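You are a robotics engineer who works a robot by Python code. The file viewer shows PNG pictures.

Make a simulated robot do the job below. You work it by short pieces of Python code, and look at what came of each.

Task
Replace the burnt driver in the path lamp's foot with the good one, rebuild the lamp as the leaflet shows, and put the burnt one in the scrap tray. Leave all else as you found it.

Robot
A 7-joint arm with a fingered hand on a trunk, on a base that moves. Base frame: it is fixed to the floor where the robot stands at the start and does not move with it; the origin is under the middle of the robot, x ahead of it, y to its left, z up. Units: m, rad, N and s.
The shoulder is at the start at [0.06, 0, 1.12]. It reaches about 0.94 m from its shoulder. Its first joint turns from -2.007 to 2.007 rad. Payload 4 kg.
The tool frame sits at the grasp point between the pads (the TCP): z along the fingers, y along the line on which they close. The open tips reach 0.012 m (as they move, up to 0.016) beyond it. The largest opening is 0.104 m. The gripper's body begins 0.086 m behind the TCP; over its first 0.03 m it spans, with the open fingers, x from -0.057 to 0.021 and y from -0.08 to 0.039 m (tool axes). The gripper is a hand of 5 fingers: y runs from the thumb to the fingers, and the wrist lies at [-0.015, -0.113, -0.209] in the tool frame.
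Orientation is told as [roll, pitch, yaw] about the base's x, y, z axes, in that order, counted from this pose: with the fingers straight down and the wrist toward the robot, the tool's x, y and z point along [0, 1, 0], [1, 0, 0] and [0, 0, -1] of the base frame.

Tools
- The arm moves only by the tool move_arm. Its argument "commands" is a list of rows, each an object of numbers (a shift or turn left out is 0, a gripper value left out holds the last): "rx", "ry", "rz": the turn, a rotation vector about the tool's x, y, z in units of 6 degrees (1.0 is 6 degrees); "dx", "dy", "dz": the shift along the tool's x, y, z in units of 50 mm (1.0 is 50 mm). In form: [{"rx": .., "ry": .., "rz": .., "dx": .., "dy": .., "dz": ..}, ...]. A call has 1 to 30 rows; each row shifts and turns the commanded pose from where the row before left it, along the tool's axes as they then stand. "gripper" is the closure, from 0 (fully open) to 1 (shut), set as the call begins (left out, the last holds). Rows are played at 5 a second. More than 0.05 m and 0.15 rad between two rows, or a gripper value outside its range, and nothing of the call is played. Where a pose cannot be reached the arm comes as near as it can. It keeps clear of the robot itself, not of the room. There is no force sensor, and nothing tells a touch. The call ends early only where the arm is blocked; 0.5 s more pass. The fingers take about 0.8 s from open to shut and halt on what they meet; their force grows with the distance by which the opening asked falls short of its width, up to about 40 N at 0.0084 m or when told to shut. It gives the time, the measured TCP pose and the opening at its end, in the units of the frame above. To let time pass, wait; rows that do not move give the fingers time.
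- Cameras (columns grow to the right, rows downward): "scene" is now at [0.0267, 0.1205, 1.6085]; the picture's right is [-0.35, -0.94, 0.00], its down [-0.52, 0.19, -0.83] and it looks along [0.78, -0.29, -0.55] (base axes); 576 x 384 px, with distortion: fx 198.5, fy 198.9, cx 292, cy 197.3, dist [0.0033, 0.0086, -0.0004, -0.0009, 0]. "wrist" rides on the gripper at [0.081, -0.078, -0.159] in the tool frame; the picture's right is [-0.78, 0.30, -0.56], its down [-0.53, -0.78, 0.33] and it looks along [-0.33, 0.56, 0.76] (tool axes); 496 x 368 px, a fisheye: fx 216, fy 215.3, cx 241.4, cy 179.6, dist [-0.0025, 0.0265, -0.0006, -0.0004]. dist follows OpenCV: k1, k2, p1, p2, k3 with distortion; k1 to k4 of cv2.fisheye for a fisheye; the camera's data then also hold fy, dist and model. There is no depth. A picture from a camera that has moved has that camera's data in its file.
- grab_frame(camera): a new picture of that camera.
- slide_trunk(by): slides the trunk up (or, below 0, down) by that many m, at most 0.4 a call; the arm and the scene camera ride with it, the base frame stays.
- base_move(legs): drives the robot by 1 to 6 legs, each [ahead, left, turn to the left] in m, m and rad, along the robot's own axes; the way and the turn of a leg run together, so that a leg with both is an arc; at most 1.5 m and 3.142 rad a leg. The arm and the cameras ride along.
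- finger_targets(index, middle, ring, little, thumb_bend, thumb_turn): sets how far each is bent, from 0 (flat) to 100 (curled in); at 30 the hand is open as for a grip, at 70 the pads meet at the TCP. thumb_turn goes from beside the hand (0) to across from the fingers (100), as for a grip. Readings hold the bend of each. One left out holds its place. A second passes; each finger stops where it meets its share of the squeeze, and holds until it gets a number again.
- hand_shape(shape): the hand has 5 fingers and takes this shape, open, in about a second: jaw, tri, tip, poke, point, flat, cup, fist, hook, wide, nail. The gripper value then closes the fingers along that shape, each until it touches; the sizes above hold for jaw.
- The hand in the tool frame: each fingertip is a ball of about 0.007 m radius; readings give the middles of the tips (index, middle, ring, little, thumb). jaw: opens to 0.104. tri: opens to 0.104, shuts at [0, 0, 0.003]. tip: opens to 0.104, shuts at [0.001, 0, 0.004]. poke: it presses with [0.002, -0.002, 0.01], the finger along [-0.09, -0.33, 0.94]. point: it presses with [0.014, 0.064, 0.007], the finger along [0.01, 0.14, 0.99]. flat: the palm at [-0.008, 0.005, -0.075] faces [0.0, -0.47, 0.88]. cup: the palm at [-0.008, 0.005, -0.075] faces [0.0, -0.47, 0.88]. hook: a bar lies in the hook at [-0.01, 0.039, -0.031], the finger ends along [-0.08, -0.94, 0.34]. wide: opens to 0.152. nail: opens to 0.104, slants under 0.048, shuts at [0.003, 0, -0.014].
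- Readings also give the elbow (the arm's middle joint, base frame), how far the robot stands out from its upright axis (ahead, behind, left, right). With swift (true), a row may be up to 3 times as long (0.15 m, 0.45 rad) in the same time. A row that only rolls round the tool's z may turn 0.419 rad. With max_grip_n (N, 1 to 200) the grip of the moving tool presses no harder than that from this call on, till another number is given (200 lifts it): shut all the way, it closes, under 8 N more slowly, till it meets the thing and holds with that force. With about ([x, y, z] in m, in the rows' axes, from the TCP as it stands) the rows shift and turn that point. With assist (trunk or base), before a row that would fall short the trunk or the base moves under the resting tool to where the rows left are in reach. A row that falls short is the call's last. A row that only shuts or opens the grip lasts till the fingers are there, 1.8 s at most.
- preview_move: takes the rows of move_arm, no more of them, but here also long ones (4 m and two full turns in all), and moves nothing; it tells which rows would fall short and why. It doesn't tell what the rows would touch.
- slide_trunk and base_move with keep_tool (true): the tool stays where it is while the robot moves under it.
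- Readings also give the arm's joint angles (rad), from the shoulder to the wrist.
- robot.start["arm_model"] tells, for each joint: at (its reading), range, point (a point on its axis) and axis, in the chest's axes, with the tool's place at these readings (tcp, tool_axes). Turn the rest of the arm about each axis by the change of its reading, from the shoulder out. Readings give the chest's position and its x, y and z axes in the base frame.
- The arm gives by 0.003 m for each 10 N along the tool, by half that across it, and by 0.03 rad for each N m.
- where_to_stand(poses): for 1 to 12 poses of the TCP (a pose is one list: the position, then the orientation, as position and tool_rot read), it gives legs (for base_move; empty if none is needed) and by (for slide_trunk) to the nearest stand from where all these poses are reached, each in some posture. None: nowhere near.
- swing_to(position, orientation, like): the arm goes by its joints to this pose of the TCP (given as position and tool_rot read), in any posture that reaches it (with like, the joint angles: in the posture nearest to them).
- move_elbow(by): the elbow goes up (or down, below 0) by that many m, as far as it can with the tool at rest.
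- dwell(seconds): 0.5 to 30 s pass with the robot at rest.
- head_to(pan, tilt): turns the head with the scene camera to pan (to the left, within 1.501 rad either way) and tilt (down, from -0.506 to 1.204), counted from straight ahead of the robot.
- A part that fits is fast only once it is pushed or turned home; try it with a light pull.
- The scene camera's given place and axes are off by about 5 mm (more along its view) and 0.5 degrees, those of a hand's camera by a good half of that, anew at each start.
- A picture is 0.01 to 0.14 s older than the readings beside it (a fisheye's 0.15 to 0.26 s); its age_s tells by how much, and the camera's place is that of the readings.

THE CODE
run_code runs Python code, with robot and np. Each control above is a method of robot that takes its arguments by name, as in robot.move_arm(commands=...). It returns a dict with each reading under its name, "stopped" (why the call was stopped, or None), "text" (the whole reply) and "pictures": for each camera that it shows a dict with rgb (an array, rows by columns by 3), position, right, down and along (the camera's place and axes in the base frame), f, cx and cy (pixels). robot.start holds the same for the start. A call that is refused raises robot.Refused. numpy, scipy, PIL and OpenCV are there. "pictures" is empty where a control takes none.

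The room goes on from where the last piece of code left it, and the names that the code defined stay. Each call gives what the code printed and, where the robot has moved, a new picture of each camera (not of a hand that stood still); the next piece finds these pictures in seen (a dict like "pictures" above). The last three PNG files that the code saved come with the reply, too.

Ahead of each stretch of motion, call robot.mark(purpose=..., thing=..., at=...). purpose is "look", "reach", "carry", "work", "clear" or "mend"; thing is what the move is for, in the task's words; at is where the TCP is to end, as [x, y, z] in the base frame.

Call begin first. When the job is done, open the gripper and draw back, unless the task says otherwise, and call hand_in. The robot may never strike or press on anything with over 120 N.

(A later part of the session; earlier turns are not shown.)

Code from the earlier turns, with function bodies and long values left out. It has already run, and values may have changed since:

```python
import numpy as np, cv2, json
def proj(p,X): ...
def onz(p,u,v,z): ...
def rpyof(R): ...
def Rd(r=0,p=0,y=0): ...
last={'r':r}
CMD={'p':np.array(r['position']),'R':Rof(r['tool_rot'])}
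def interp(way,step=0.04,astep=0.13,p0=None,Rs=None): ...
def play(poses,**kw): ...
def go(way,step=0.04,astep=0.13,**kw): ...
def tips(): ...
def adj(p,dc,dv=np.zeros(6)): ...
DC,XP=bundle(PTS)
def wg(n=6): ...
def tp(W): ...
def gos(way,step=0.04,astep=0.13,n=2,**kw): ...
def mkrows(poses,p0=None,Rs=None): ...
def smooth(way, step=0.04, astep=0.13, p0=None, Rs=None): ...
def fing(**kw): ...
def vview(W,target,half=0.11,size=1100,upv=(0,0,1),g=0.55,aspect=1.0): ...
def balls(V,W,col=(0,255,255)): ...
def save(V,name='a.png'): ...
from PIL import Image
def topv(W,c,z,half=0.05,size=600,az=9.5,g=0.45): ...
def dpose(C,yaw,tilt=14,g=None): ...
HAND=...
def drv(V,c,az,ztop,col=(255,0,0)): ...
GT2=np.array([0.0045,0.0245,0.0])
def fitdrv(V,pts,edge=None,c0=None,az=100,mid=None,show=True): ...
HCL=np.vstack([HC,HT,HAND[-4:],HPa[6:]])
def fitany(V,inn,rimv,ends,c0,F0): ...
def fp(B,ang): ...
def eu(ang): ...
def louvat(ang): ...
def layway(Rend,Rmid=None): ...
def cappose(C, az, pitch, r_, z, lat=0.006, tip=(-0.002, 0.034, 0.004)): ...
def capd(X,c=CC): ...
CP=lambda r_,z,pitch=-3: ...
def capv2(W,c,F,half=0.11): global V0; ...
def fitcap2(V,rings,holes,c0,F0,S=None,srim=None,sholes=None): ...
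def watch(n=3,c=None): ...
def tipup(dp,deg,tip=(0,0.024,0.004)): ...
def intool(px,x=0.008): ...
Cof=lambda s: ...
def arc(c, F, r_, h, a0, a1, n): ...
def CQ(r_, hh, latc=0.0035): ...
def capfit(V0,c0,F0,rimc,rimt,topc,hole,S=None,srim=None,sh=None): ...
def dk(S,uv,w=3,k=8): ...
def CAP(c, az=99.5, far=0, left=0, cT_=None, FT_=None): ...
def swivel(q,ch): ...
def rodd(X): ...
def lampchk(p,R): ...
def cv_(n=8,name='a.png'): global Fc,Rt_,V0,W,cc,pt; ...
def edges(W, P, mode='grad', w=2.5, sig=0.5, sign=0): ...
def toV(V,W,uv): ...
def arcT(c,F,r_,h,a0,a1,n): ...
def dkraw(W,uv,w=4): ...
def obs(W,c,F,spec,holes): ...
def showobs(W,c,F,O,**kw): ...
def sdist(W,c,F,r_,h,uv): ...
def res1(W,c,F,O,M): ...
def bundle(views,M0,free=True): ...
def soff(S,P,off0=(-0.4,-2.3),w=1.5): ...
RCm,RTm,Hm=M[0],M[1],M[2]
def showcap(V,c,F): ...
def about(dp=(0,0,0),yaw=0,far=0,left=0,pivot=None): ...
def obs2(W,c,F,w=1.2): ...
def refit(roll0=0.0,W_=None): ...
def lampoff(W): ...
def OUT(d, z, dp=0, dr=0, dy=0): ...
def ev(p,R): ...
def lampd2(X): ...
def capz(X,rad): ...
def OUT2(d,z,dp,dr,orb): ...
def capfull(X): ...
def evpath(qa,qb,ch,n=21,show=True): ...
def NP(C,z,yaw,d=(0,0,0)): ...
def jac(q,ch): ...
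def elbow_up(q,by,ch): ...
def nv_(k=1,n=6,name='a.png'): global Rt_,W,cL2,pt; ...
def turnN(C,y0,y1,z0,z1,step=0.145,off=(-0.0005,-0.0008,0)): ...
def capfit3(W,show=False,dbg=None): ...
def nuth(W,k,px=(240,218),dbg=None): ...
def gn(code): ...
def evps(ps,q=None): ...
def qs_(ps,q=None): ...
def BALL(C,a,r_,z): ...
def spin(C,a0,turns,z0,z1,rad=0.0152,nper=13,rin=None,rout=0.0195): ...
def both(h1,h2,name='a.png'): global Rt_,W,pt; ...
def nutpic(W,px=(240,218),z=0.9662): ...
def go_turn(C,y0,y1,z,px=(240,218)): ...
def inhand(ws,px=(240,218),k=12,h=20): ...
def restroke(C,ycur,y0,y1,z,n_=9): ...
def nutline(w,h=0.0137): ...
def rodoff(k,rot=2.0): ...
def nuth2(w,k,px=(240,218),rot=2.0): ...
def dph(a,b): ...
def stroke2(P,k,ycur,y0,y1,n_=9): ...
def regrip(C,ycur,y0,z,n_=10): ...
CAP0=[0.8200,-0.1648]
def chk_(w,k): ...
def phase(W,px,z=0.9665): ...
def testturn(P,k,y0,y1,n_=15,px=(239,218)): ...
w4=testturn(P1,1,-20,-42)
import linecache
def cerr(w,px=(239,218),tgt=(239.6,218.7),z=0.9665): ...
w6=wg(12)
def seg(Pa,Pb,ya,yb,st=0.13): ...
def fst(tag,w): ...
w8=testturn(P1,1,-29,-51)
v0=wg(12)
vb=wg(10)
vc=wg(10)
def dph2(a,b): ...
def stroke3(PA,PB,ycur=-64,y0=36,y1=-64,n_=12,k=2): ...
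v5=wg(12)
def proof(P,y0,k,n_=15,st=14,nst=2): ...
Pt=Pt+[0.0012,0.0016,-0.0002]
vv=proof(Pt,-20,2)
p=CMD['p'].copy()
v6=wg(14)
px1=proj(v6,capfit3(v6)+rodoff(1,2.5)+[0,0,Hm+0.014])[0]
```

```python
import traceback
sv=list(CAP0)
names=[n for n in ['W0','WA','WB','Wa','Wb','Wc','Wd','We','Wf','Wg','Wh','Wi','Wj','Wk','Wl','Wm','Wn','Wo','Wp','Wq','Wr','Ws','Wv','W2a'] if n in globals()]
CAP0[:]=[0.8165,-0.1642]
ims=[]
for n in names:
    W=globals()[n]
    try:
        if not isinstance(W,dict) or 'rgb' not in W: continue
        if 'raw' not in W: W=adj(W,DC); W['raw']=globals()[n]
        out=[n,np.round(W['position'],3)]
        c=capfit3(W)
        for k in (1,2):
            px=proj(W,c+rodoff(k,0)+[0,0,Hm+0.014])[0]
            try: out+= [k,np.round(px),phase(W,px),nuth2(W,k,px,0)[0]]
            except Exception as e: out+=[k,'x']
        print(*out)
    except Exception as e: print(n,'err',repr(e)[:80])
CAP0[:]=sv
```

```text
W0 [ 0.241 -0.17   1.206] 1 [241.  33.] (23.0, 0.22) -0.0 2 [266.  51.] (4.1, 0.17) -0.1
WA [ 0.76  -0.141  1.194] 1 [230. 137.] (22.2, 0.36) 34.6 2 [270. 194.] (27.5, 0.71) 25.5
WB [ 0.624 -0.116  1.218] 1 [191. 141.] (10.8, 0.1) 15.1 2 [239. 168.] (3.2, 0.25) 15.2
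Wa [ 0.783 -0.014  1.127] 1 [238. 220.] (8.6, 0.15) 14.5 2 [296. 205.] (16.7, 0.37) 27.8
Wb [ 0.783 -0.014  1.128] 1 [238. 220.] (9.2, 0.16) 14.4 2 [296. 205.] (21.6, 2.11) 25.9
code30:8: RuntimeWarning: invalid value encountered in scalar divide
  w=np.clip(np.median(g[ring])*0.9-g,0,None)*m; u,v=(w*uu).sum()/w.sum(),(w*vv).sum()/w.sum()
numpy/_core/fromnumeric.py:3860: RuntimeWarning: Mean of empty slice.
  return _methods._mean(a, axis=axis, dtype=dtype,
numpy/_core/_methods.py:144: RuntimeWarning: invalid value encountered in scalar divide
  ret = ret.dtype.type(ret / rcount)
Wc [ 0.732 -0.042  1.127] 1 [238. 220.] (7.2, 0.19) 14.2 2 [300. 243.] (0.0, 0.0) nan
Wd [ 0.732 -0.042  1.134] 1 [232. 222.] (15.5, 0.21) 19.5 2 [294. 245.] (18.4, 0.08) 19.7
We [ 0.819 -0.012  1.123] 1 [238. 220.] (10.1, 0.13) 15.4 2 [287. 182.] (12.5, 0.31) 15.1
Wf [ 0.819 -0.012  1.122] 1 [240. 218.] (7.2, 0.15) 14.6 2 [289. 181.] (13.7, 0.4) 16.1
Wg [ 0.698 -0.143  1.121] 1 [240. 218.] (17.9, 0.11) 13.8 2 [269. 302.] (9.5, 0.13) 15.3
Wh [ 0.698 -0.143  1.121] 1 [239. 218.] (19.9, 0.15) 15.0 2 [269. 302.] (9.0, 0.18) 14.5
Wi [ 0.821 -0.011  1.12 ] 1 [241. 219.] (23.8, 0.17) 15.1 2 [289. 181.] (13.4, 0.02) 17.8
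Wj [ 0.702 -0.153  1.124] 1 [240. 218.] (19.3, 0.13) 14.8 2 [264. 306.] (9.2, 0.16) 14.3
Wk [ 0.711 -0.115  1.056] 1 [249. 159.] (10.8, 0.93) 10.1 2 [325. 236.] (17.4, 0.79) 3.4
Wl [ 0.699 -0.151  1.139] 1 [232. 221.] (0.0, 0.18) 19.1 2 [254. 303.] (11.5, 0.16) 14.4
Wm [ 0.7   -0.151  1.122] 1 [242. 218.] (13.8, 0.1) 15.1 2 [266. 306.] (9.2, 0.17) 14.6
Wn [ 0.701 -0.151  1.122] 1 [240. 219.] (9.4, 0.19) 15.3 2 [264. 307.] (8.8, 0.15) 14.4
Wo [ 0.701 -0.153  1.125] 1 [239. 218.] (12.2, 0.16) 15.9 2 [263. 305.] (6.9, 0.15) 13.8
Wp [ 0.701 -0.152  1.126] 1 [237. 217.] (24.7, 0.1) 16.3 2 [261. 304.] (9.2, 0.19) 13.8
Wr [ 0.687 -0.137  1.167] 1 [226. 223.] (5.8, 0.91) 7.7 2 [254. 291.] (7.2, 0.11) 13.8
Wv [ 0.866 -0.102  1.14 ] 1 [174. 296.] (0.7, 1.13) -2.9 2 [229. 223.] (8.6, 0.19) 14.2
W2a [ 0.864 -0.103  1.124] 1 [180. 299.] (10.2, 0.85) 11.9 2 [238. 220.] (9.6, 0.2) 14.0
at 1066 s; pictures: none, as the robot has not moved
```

```python
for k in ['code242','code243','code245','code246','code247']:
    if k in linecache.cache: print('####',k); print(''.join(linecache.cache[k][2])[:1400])
ims=[topv(v,(0.677,-0.172),0.8025,half=0.045,size=450,az=0,g=0.5) for v in (v0,vb,vc,w6)]
ims2=[topv(v,(0.677,-0.172),0.820,half=0.045,size=450,az=0,g=0.5) for v in (v0,vb,vc,w6)]
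Image.fromarray(np.vstack([np.hstack(ims),np.hstack(ims2)])).save('a.png')
Image.fromarray(np.hstack([topv(v,(0.59,-0.285),0.818,half=0.10,size=600,az=0,g=0.6) for v in (w4,w8,v6)])).save('b.png')
```

```text
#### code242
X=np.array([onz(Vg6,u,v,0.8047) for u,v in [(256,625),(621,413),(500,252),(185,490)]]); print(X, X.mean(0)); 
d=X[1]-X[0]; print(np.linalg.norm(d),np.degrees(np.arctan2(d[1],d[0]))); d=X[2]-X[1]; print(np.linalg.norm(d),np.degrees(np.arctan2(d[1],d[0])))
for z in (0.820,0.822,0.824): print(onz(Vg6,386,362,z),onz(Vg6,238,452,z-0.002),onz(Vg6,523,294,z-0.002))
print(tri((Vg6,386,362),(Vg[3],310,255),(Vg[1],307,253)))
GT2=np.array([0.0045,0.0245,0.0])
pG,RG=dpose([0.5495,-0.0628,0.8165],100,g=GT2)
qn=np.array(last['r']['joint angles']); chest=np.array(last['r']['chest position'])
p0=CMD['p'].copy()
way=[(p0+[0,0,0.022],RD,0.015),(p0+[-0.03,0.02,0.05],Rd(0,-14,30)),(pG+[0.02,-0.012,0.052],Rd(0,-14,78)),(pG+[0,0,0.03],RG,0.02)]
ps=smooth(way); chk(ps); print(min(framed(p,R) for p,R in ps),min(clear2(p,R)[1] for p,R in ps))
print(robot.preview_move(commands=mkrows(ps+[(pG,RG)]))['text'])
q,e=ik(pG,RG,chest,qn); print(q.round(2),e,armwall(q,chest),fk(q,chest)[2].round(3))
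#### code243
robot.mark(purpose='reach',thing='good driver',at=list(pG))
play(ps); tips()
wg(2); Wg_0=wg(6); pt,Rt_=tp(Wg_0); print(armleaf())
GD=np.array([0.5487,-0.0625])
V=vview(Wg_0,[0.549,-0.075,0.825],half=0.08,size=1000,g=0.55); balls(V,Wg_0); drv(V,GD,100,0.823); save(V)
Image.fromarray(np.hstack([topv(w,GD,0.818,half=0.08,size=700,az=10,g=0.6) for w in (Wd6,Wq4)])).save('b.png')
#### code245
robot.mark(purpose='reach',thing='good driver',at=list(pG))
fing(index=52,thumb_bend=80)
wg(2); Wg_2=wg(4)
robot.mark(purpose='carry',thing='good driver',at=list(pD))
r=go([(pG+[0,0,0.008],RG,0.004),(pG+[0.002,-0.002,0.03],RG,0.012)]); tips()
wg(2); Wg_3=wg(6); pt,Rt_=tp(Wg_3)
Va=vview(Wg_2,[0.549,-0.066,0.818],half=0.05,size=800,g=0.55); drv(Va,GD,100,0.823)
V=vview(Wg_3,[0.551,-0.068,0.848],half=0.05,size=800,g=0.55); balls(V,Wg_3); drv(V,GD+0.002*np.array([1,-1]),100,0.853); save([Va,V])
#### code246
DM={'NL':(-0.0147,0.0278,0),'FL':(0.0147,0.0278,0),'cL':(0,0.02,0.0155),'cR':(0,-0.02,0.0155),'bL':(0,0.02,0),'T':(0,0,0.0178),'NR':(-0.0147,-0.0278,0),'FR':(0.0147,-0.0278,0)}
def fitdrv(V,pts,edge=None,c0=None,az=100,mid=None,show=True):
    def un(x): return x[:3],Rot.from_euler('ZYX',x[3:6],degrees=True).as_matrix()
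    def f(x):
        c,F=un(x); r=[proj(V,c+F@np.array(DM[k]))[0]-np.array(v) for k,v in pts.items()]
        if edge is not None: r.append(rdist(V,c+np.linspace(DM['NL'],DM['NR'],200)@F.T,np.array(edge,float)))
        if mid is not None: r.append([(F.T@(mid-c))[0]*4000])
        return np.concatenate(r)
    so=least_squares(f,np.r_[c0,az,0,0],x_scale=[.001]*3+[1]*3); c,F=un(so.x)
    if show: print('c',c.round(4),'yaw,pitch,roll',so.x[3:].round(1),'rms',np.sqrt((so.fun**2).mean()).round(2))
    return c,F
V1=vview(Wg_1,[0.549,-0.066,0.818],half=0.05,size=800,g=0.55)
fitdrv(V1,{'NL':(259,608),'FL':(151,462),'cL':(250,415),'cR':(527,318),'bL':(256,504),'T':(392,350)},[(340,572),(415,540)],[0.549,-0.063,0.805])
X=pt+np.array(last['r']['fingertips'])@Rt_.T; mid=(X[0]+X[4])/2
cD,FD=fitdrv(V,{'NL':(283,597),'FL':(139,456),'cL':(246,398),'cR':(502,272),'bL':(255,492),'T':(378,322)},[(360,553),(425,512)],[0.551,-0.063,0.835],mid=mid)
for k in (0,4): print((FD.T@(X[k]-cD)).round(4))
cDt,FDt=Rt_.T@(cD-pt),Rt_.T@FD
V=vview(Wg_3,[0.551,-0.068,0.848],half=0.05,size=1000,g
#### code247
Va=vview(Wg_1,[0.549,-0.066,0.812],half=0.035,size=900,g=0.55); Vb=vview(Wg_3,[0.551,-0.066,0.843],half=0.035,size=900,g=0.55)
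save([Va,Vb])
at 1066 s; pictures: a.png, b.png
```

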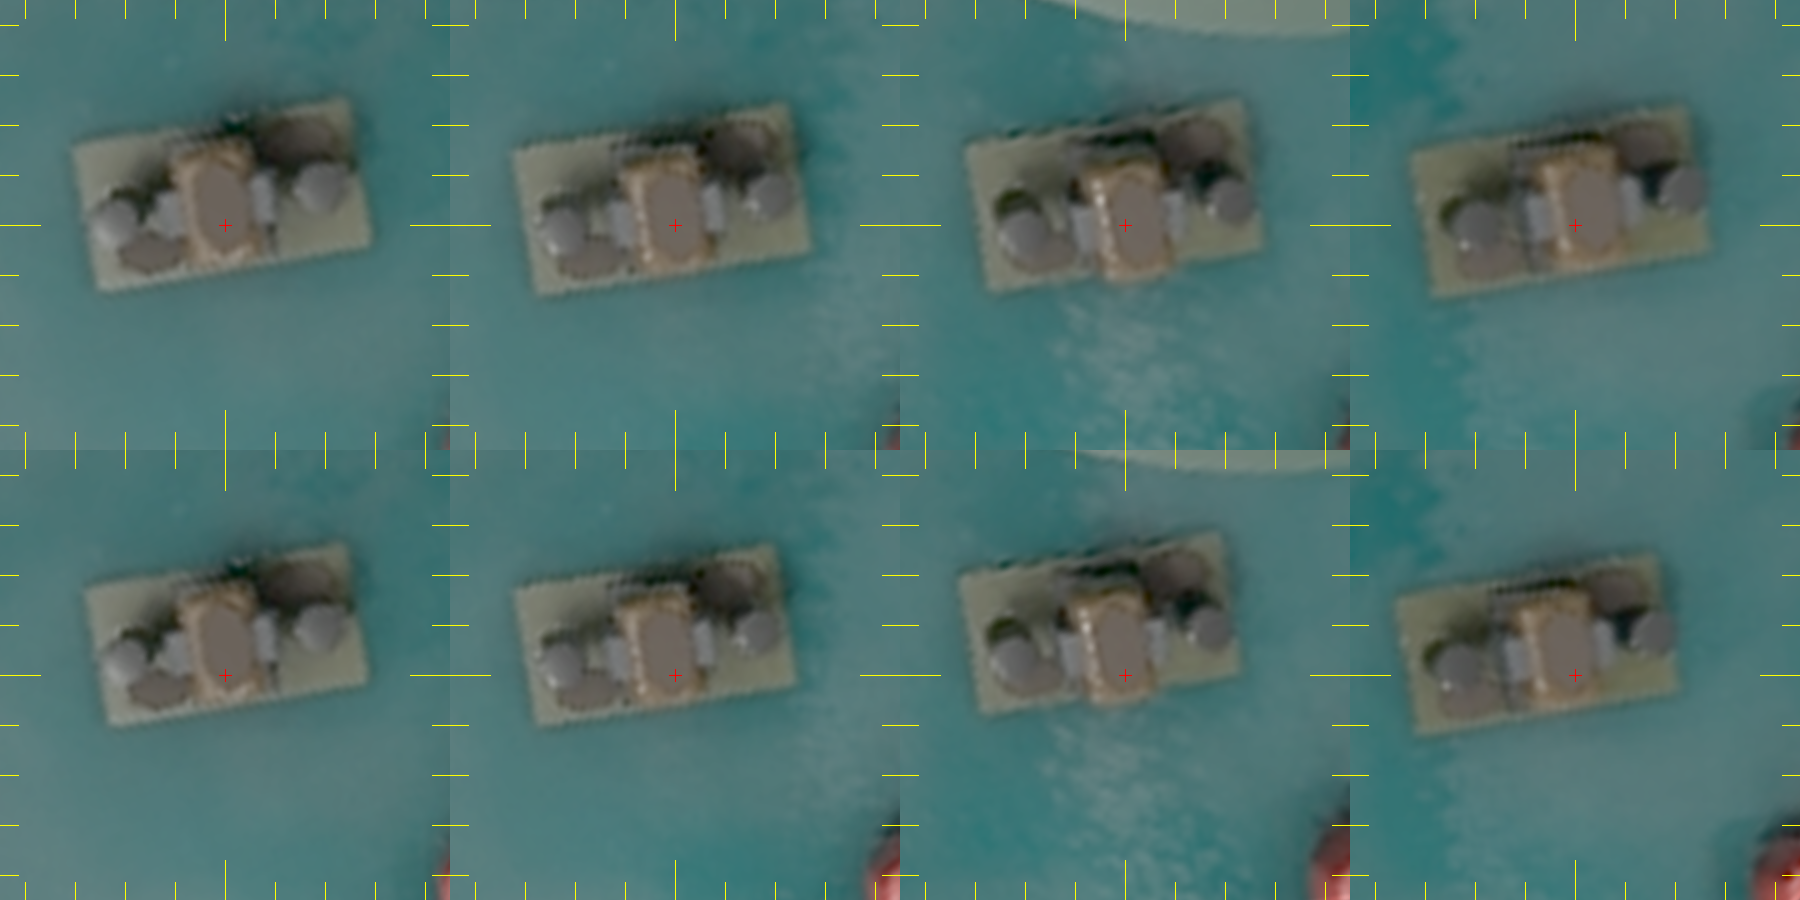

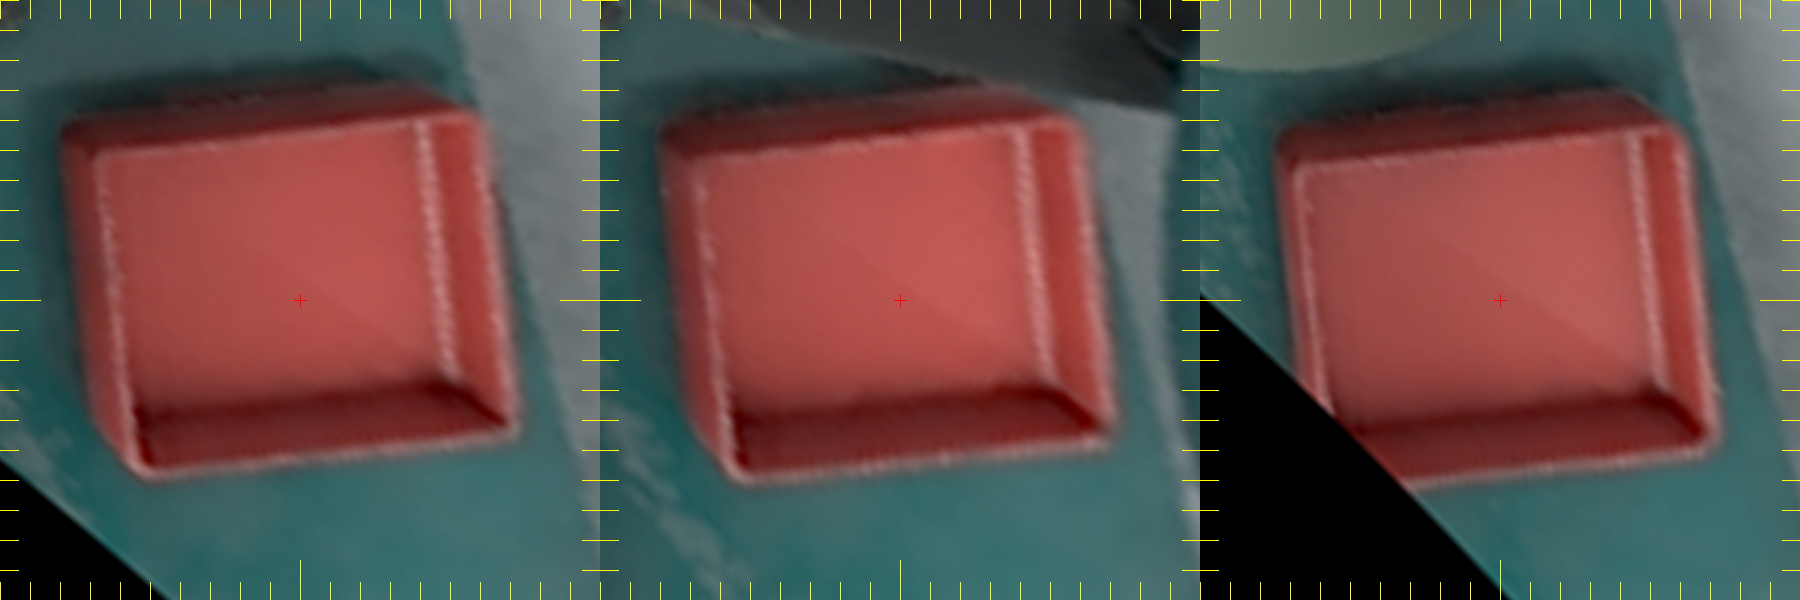

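```python
print(HAND.shape,HAND.min(0).round(3),HAND.max(0).round(3)); print(HCL.shape,HCL.min(0).round(3),HCL.max(0).round(3))
LAMP=np.array([0.8212,-0.1640])
def lampd(p,R,H=None):
    H=HAND if H is None else H
    X=p+H[:,:3]@R.T; rr=np.hypot(*(X[:,:2]-LAMP).T)-0.086; dz=X[:,2]-0.967
    d=np.where((rr>0)&(dz>0),np.hypot(rr,dz),np.maximum(rr,dz)); return (d-(H[:,3] if H.shape[1]>3 else 0)).min()
BD2=np.array([0.6825,-0.1705,0.8155])
pD,RD=dpose(BD2,10,g=GT2); print(pD)
p=CMD['p'].copy()
way=[(p+[0,0,0.024],Rd(0,0,-46),0.014),(np.array([0.77,-0.19,1.003]),Rd(0,-3,-24)),(np.array([0.675,-0.177,0.985]),Rd(0,-10,0)),(pD+[-0.008,0,0.09],Rd(0,-14,9)),(pD+[0,0,0.032],RD,0.025)]
psA=smooth(way)
for a_,b_ in psA: print(a_.round(3),np.degrees(rpyof(b_)).round(0),round(lampd(a_,b_),3),round(lampd(a_,b_,HCL),3))
evps(psA); print(lampd(pD,RD),lampd(pD,RD,HCL))
TS=np.array([0.594,-0.283,0.8185]); pT,RT=dpose(TS,6,g=GT2)
psB=smooth([(pD,RD),(pD+[0,0,0.03],RD),((pD+pT)/2+[0,0,0.055],RD),(pT+[0,0,0.03],RT),(pT,RT)],p0=psA[-1][0],Rs=RD)
evps(psA+psB)
print(robot.preview_move(commands=mkrows(psA+psB[::2]+[psB[-1]]))['text'])
```

```text
(30, 4) [-0.045 -0.113 -0.209  0.007] [0.081 0.049 0.004 0.05 ]
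(70, 4) [-0.045 -0.113 -0.209  0.007] [0.081 0.039 0.004 0.05 ]
[ 0.65987033 -0.17905964  0.80957291]
[ 0.83  -0.204  0.98 ] [  0.   0. -47.] 0.002 0.002
[ 0.829 -0.204  0.99 ] [  0.  -0. -44.] 0.012 0.012
[ 0.815 -0.201  0.997] [  0.  -1. -37.] 0.018 0.019
[ 0.791 -0.195  1.001] [  0.  -2. -30.] 0.022 0.024
[ 0.766 -0.189  1.003] [  0.  -3. -23.] 0.023 0.025
[ 0.737 -0.184  1.001] [  0.  -5. -16.] 0.026 0.024
[ 0.706 -0.18   0.996] [ 0. -7. -9.] 0.023 0.021
[ 0.68  -0.177  0.988] [ 0. -9. -2.] 0.022 0.029
[ 0.665 -0.177  0.967] [  0. -11.   3.] 0.025 0.037
[ 0.654 -0.179  0.922] [  0. -13.   7.] 0.032 0.041
[ 0.652 -0.179  0.888] [  0. -14.   9.] 0.034 0.044
[ 0.653 -0.179  0.862] [ -0. -14.  10.] 0.033 0.042
[ 0.66  -0.179  0.842] [  0. -14.  10.] 0.026 0.036
13 armframe, armwall, armleaf, leaf, back, right, frame, lamp [0.105 0.188 0.238 0.119 0.051 0.04  0.164 0.003] max dq 0.23 [ 0.76  0.92  0.39  1.91 -0.73 -0.42 -0.01] 18
0.026408795970950815 0.03554380171798963
20 armframe, armwall, armleaf, leaf, back, right, frame, lamp [0.031 0.114 0.238 0.119 0.051 0.04  0.039 0.003] max dq 0.23 [ 1.13  0.99  0.41  1.94 -1.1  -0.48  0.07] 21
every row is in reach
fingertips at the last pose, as now bent (base frame): [[0.6, -0.278, 0.816], [0.603, -0.295, 0.816], [0.554, -0.317, 0.864], [0.552, -0.329, 0.871], [0.542, -0.293, 0.802]]
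at 1066 s; pictures: scene, wrist
```

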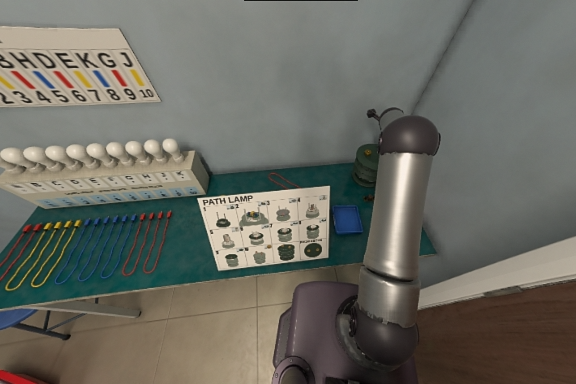

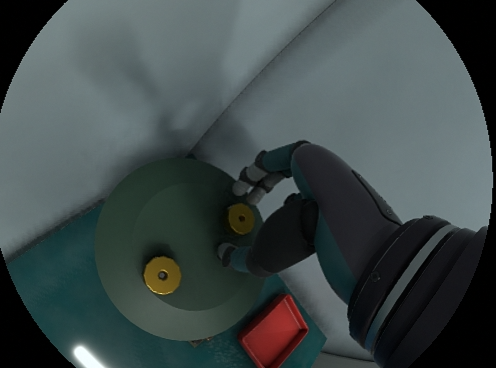

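```python
robot.mark(purpose='clear',thing='second thumb nut',at=[float(v) for v in psA[1][0]])
robot.mark(purpose='reach',thing='burnt driver',at=[float(v) for v in pD])
play(psA+[psA[-1]],gripper=0.55)
fing(index=36,middle=36,thumb_bend=75,ring=100,little=100)
wg(2); d0=wg(10); pt,Rt_=tp(d0)
V=vview(d0,[0.683,-0.170,0.825],half=0.06,size=1000,g=0.55); balls(V,d0); drv(V,np.array([0.683,-0.170]),10,0.8223); save(V,'a.png')
X=pt+np.array(last['r']['fingertips'])@Rt_.T; print(X.round(4))
```

```text
t 1070.0 pos [0.6615, -0.178, 0.8422] rpy [ -0.1 -13.9   9.8] open 0.0465 stopped None
   q [0.784, 0.929, 0.436, 1.904, -0.688, -0.401, -0.07] elbow [0.3419, -0.2544, 1.327] bend [52.0, 52.0, 95.0, 96.0, 52.0, 100.0]
   err mm [1.6 1.1 0.6] deg [-0.08  0.12 -0.22]
bend [36.0, 36.0, 100.0, 100.0, 76.0, 100.0] open 0.0346 
  tips [[0.0063, 0.0507, 0.0038], [-0.0107, 0.0513, 0.0039], [-0.0256, -0.0086, -0.0624], [-0.0358, -0.01, -0.0675], [0.0034, 0.002, -0.0006]] 
  span [0.049  0.0515 0.0691 0.0785]
true [ 0.6611 -0.1769  0.8419] [  0.04 -13.83   9.85] minus cmd [1.3 2.1 0.3]
[[ 0.7095 -0.1621  0.8503]
 [ 0.713  -0.1788  0.8503]
 [ 0.6426 -0.2062  0.9004]
 [ 0.6418 -0.2167  0.905 ]
 [ 0.6623 -0.1733  0.8429]]
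at 1071 s; pictures: scene, wrist, a.png
```

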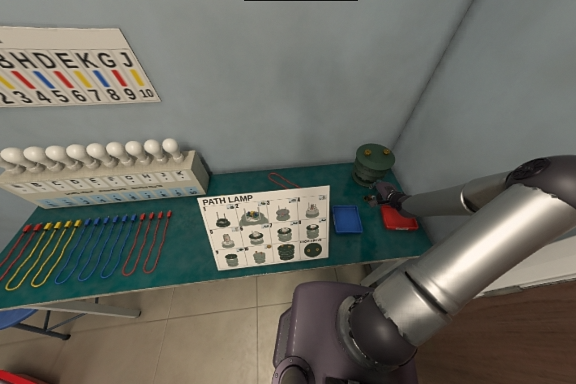

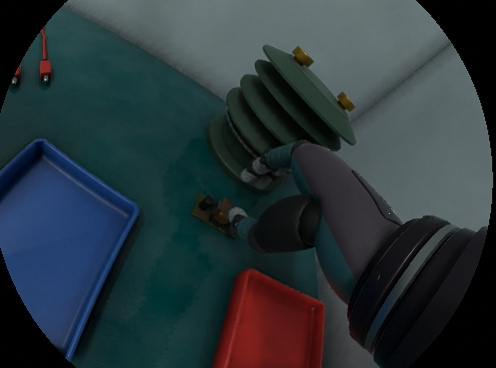

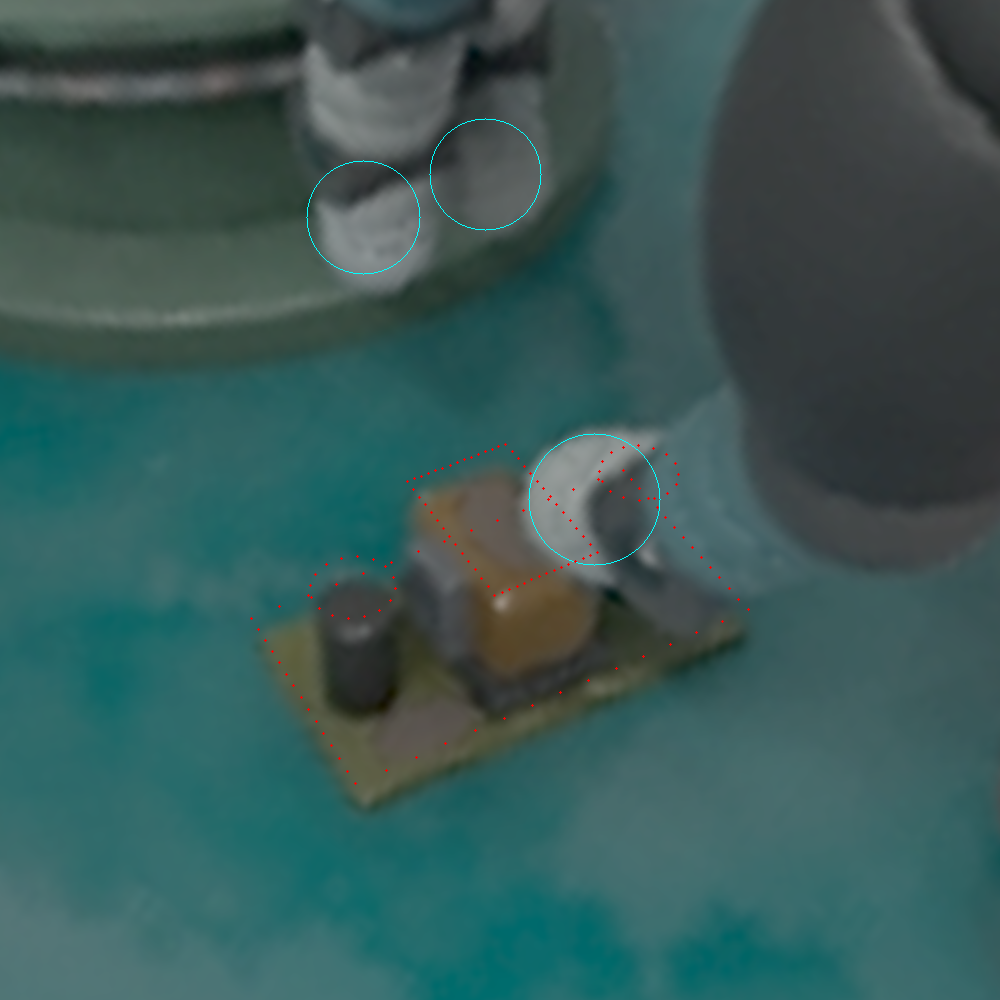

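```python
V=vview(d0,[0.683,-0.170,0.825],half=0.06,size=1000,g=0.55)
cD,FD=fitdrv(V,{'NL':(365,800),'FL':(258,640),'cL':(353,603),'bL':(363,692),'T':(506,533),'NR':(748,628)},None,[0.683,-0.170,0.805],az=10)
for k in (0,1,4): print(k,(FD.T@(X[k]-cD)).round(4))
for z in (0.8025,0.8045): print([onz(V,u,v,z) for u,v in [(365,800),(258,640),(748,628)]])
d1=wg(24)
VL=vview(d1,[0.821,-0.164,0.885],half=0.11,size=1200,g=0.5); save(VL,'b.png')
```

```text
c [ 0.6836 -0.1707  0.8007] yaw,pitch,roll [9.5 1.4 0.1] rms 2.68
0 [0.0258 0.0043 0.0503]
1 [ 0.0265 -0.0127  0.0503]
4 [-0.0224  0.0011  0.0418]
[array([ 0.6624, -0.1458,  0.8025]), array([ 0.691 , -0.1401,  0.8025]), array([ 0.672 , -0.1999,  0.8025])]
[array([ 0.6609, -0.1455,  0.8045]), array([ 0.6892, -0.1398,  0.8045]), array([ 0.6704, -0.1989,  0.8045])]
at 1071 s; pictures: b.png
```

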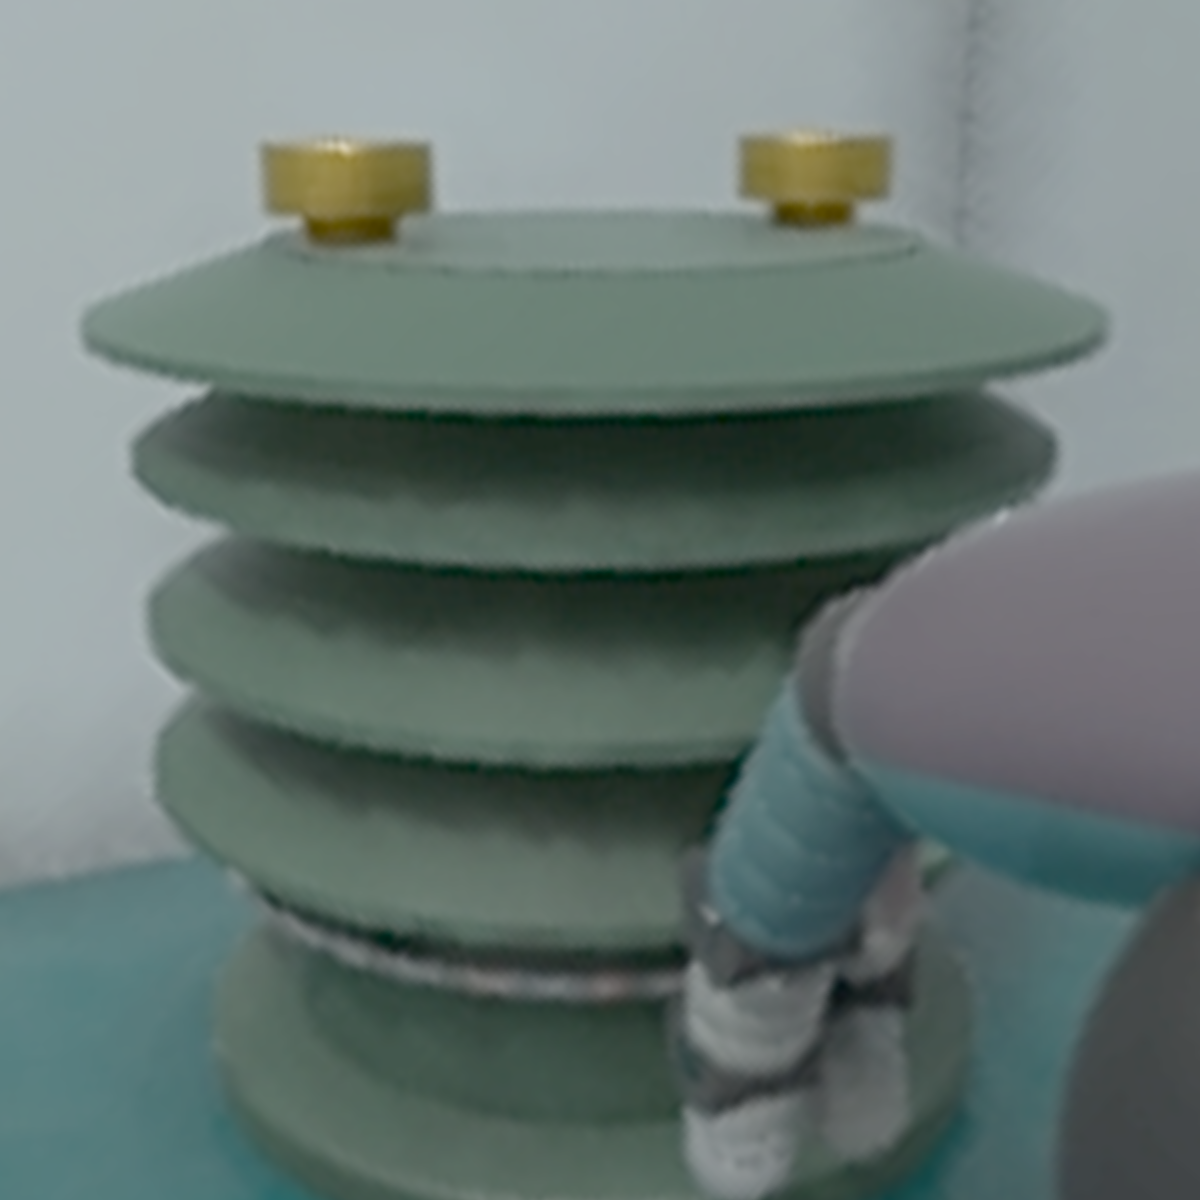

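```python
pD2=pD+np.array([0.0006,-0.0015,0.0])
robot.mark(purpose='reach',thing='burnt driver',at=[float(v) for v in pD2])
r=gos([(pD2+[0,0,0.012],RD,0.012),(pD2,RD,0.006)],n=2)
wg(2); d2=wg(8); pt,Rt_=tp(d2)
V=vview(d2,[0.683,-0.170,0.818],half=0.05,size=900,g=0.55); balls(V,d2); drv(V,cD,9.5,cD[2]+0.0178); save(V,'a.png')
X=pt+np.array(last['r']['fingertips'])@Rt_.T
for k in (0,1,4): print(k,(FD.T@(X[k]-cD)).round(4))
```

```text
t 1072.6 pos [0.6607, -0.1813, 0.8099] rpy [ -0.1 -13.9   9.8] open 0.0353 stopped None
   q [0.761, 1.012, 0.394, 1.871, -0.679, -0.454, -0.106] elbow [0.3602, -0.262, 1.3014] bend [36.0, 36.0, 100.0, 100.0, 76.0, 100.0]
   err mm [ 0.2 -0.7  0.3] deg [-0.08  0.12 -0.22]
true [ 0.6602 -0.1809  0.8097] [  0.09 -13.85   9.74] minus cmd [-0.3 -0.3  0.2]
0 [0.0249 0.0003 0.0181]
1 [ 0.0256 -0.0167  0.0182]
4 [-0.0232 -0.0028  0.0096]
at 1073 s; pictures: scene, wrist, a.png
```

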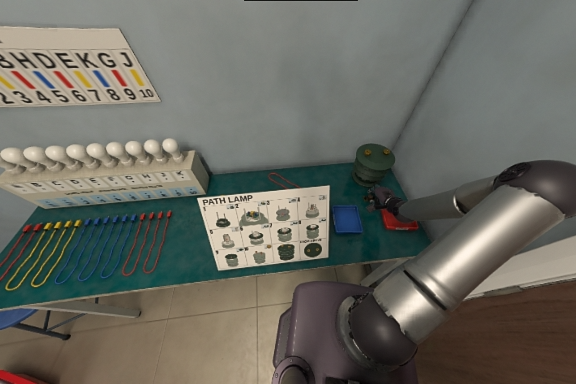

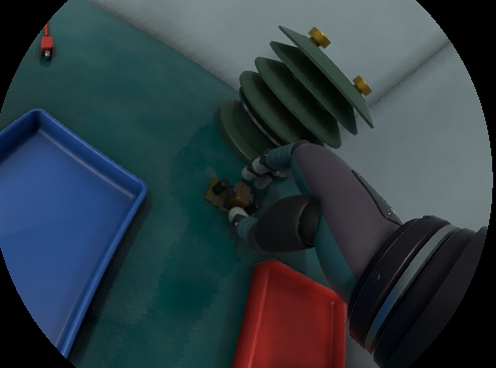

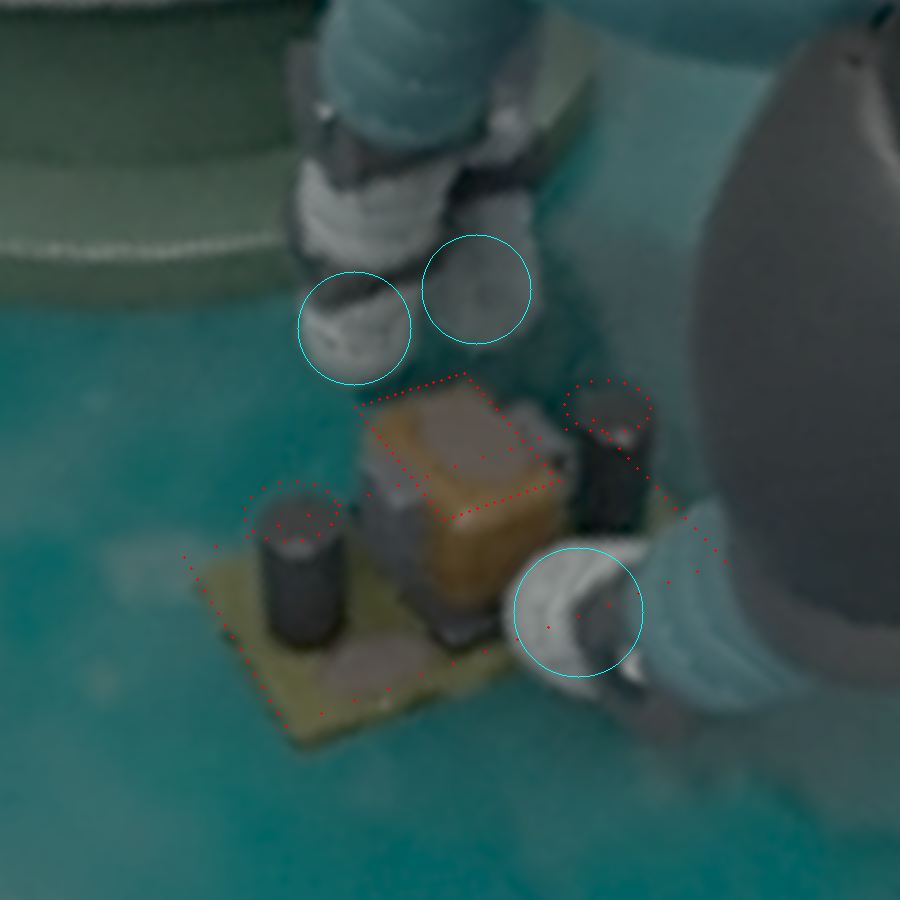

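```python
pD3=pD2+[0,0,-0.0015]
for yw in (6,-10,-25):
    pT,RT=dpose([0.596,-0.283,0.8165],yw,g=GT2)
    psB=smooth([(pD3+[0,0,0.035],RD),((pD3+pT)/2+[0,0,0.055],Rd(0,-14,(10+yw)/2)),(pT+[0,0,0.03],RT),(pT,RT)],p0=pD3,Rs=RD); print(yw); evps(psB)
play([(pD3,RD)]*2)
fing(index=52,thumb_bend=80)
wg(2); d3=wg(4)
robot.mark(purpose='carry',thing='burnt driver',at=[float(v) for v in pT])
r=go([(pD3+[0,0,0.008],RD,0.004),(pD3+[-0.003,-0.003,0.034],RD,0.013)]); tips()
wg(2); d4=wg(6); pt,Rt_=tp(d4)
Va=vview(d3,[0.683,-0.170,0.818],half=0.05,size=800,g=0.55)
V=vview(d4,[0.680,-0.173,0.850],half=0.05,size=800,g=0.55); balls(V,d4); save([Va,V],'a.png')
```

```text
6
6 armframe, armwall, armleaf, leaf, back, right, frame, lamp [0.025 0.114 0.259 0.13  0.208 0.039 0.04  0.032] max dq 0.15 [ 1.18  1.02  0.47  1.94 -1.08 -0.43  0.01] 24
-10
6 armframe, armwall, armleaf, leaf, back, right, frame, lamp [0.074 0.163 0.259 0.13  0.208 0.039 0.067 0.032] max dq 0.1 [ 0.91  0.94  0.25  2.05 -0.5  -0.64 -0.13] 13
-25
7 armframe, armwall, armleaf, leaf, back, right, frame, lamp [0.096 0.187 0.252 0.126 0.208 0.04  0.109 0.032] max dq 0.17 [ 0.68  0.91  0.15  2.11 -0.06 -0.76 -0.14] 7
t 1073.2 pos [0.6626, -0.1793, 0.8093] rpy [ -0.1 -13.9   9.8] open 0.0353 stopped None
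   q [0.756, 1.018, 0.391, 1.868, -0.675, -0.457, -0.108] elbow [0.3638, -0.2647, 1.3028] bend [36.0, 36.0, 100.0, 100.0, 76.0, 100.0]
   err mm [2.1 1.3 1.2] deg [-0.08  0.12 -0.22]
bend [45.0, 36.0, 100.0, 100.0, 77.0, 100.0] open 0.0183 
  tips [[0.0073, 0.0399, 0.0049], [-0.0107, 0.0513, 0.0039], [-0.0256, -0.0086, -0.0624], [-0.0358, -0.01, -0.0675], [0.0035, 0.0067, -0.0039]] 
  span [0.0346 0.0475 0.0671 0.0766]
t 1075.9 pos [0.6581, -0.1817, 0.8432] rpy [ -0.1 -13.9   9.8] open 0.0183 stopped None
   q [0.803, 0.929, 0.44, 1.908, -0.71, -0.4, -0.059] elbow [0.3427, -0.2616, 1.3284] bend [44.0, 36.0, 100.0, 100.0, 78.0, 100.0]
   err mm [0.6 1.9 1.1] deg [-0.08  0.12 -0.22]
tips [[0.0069, 0.0387, 0.0063], [-0.0107, 0.0513, 0.0039], [-0.0256, -0.0086, -0.0624], [-0.0358, -0.01, -0.0675], [0.0018, 0.0069, -0.0045]] open 0.0183
true [ 0.6571 -0.1832  0.841 ] [ -0.1  -13.91   9.94] minus cmd [-0.4  0.4 -1. ]
at 1076 s; pictures: scene, wrist, a.png
```

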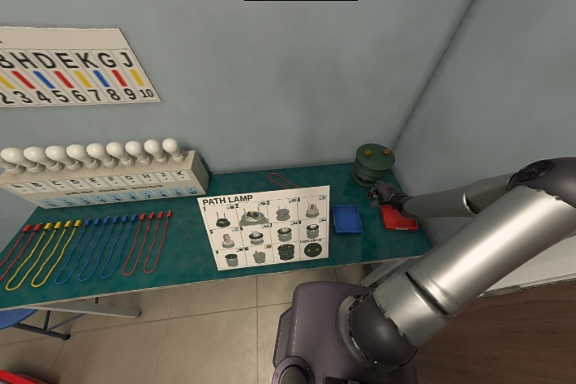

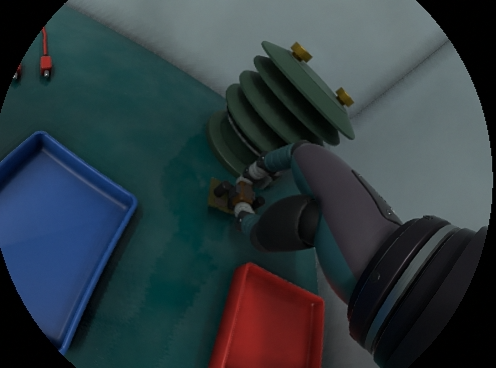

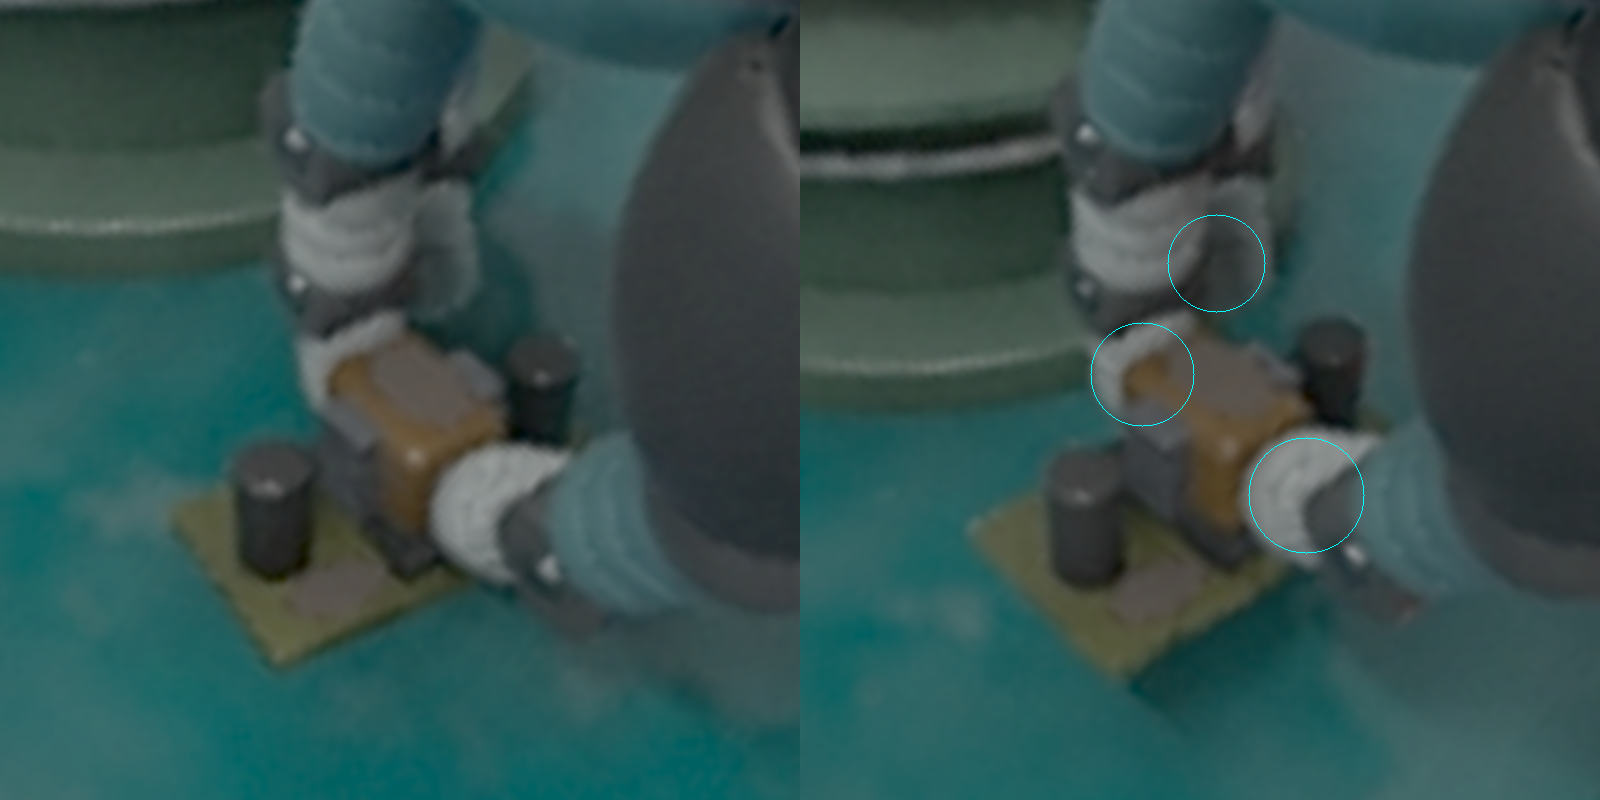

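```python
pT,RT=dpose([0.595,-0.283,0.8170],-20,g=GT2); p=CMD['p'].copy()
psB=smooth([((p+pT)/2+[0,0,0.034],Rd(0,-14,-5),0.03),(pT+[0,0,0.032],RT,0.025),(pT+[0,0,0.010],RT,0.012)])
for a_,b_ in psB: print(a_.round(3),np.degrees(rpyof(b_)).round(0))
m=evps(psB)
robot.mark(purpose='carry',thing='burnt driver',at=[float(v) for v in pT])
play(psB+[psB[-1]]); tips()
wg(2); d5=wg(8); pt,Rt_=tp(d5)
V=vview(d5,[0.595,-0.283,0.82],half=0.09,size=1000,g=0.6); balls(V,d5); save(V,'a.png')
```

```text
[ 0.638 -0.205  0.854] [  0. -14.   4.]
[ 0.62  -0.225  0.86 ] [ -0. -14.  -3.]
[ 0.601 -0.246  0.859] [  0. -14.  -9.]
[ 0.582 -0.268  0.852] [ -0. -14. -14.]
[ 0.571 -0.279  0.844] [  0. -14. -19.]
[ 0.571 -0.279  0.834] [  0. -14. -20.]
[ 0.571 -0.279  0.821] [  0. -14. -20.]
7 armframe, armwall, armleaf, leaf, back, right, frame, lamp [0.105 0.187 0.265 0.135 0.236 0.04  0.094 0.057] max dq 0.12 [ 0.76  0.89  0.18  2.12 -0.21 -0.71 -0.14] 9
t 1077.9 pos [0.5712, -0.2785, 0.8219] rpy [  0.2 -14.  -20.2] open 0.0183 stopped None
   q [0.75, 0.881, 0.175, 2.115, -0.209, -0.71, -0.122] elbow [0.3436, -0.2434, 1.3413] bend [44.0, 36.0, 100.0, 100.0, 78.0, 100.0]
   err mm [0.1 0.6 0.8] deg [ 0.14 -0.09 -0.18]
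tips [[0.0069, 0.0387, 0.0063], [-0.0107, 0.0513, 0.0039], [-0.0256, -0.0086, -0.0624], [-0.0358, -0.01, -0.0675], [0.0018, 0.0069, -0.0045]] open 0.0183
true [ 0.5704 -0.2789  0.8204] [  0.23 -14.03 -20.25] minus cmd [-0.7  0.2 -0.7]
at 1078 s; pictures: scene, wrist, a.png
```

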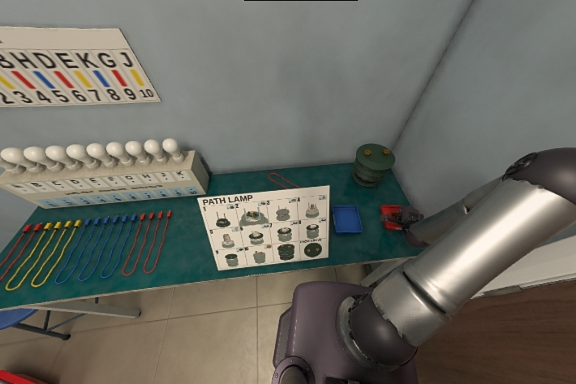

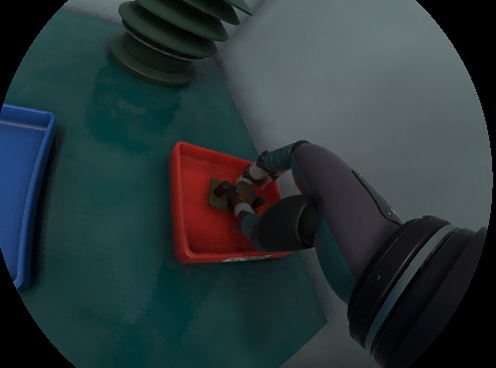

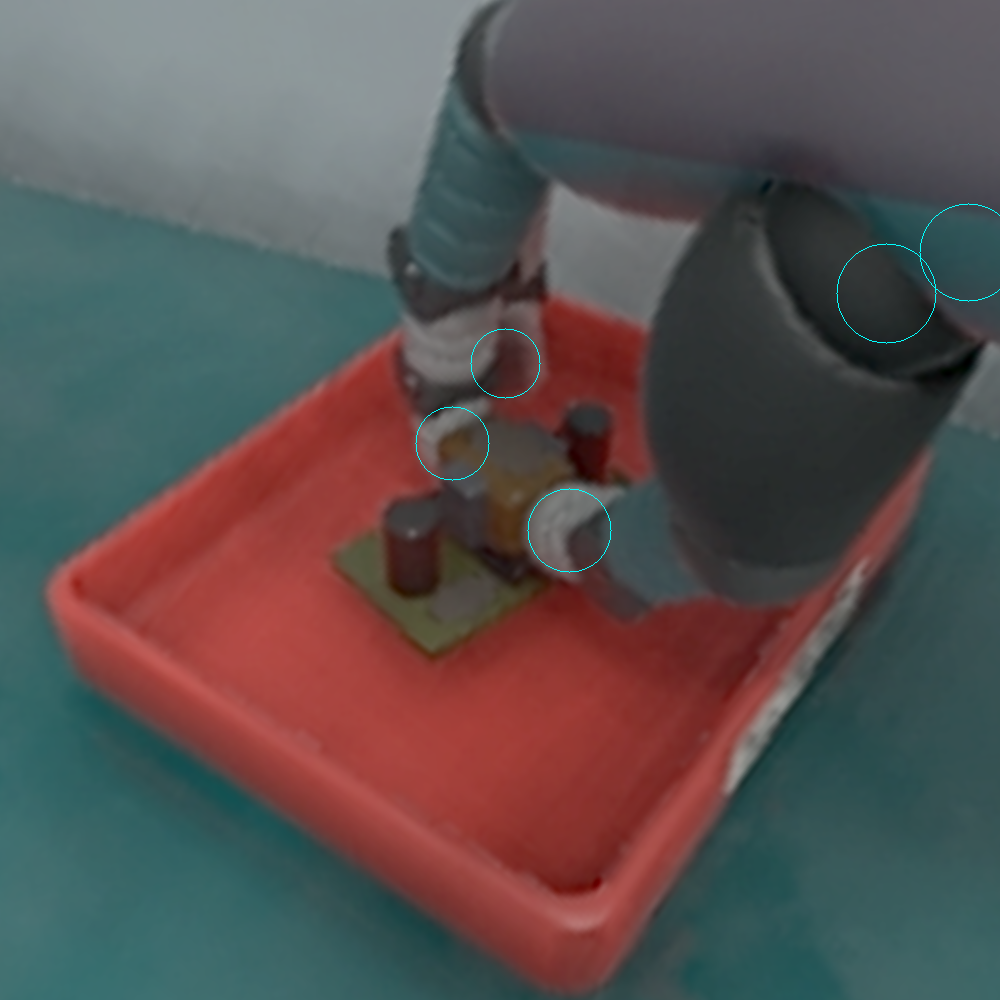

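```python
r=gos([(pT,RT,0.005)],n=2); tips()
wg(2); d6=wg(6)
robot.mark(purpose='clear',thing='burnt driver',at=[float(v) for v in pT+[0,0,0.06]])
fing(index=36,thumb_bend=72)
wg(2); d7=wg(6); tp(d7)
save([vview(d_,[0.595,-0.283,0.815],half=0.06,size=800,g=0.6) for d_ in (d6,d7)],'a.png')
pE=np.array([0.52,-0.17,0.97]); RE=Rd(0,-14,-15)
ps1=interp([(pT+[0,0,0.012],RT,0.012),(pT+[0,0,0.04],RT,0.028)])
ps2=smooth([(pT+[-0.01,0.02,0.09],RT),(pE,RE)],p0=ps1[-1][0],Rs=RT); evps(ps1+ps2)
```

```text
t 1079.3 pos [0.5715, -0.2797, 0.8131] rpy [  0.2 -14.2 -20.2] open 0.0179 stopped None
   q [0.747, 0.915, 0.169, 2.101, -0.211, -0.731, -0.127] elbow [0.3506, -0.2481, 1.3296] bend [43.0, 36.0, 100.0, 100.0, 80.0, 100.0]
   err mm [ 0.4 -0.6  2. ] deg [ 0.1  -0.2  -0.18]
tips [[0.0072, 0.041, 0.0047], [-0.0107, 0.0513, 0.0039], [-0.0256, -0.0086, -0.0624], [-0.0358, -0.01, -0.0675], [0.0034, 0.009, -0.0044]] open 0.0179
bend [36.0, 36.0, 100.0, 100.0, 70.0, 100.0] open 0.0403 
  tips [[0.0072, 0.0493, 0.0049], [-0.0107, 0.0513, 0.0039], [-0.0256, -0.0086, -0.0624], [-0.0358, -0.01, -0.0675], [-0.001, -0.0048, 0.001]] 
  span [0.0549 0.057  0.0681 0.077 ]
true [ 0.5726 -0.2786  0.815 ] [  0.07 -14.32 -20.07] minus cmd [1.5 0.5 4. ]
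7 armframe, armwall, armleaf, leaf, back, right, frame, lamp [0.112 0.195 0.251 0.102 0.326 0.04  0.095 0.149] max dq 0.12 [ 0.67  0.23  0.31  2.47 -0.09 -0.43 -0.04] 4
at 1081 s; pictures: scene, wrist, a.png
```

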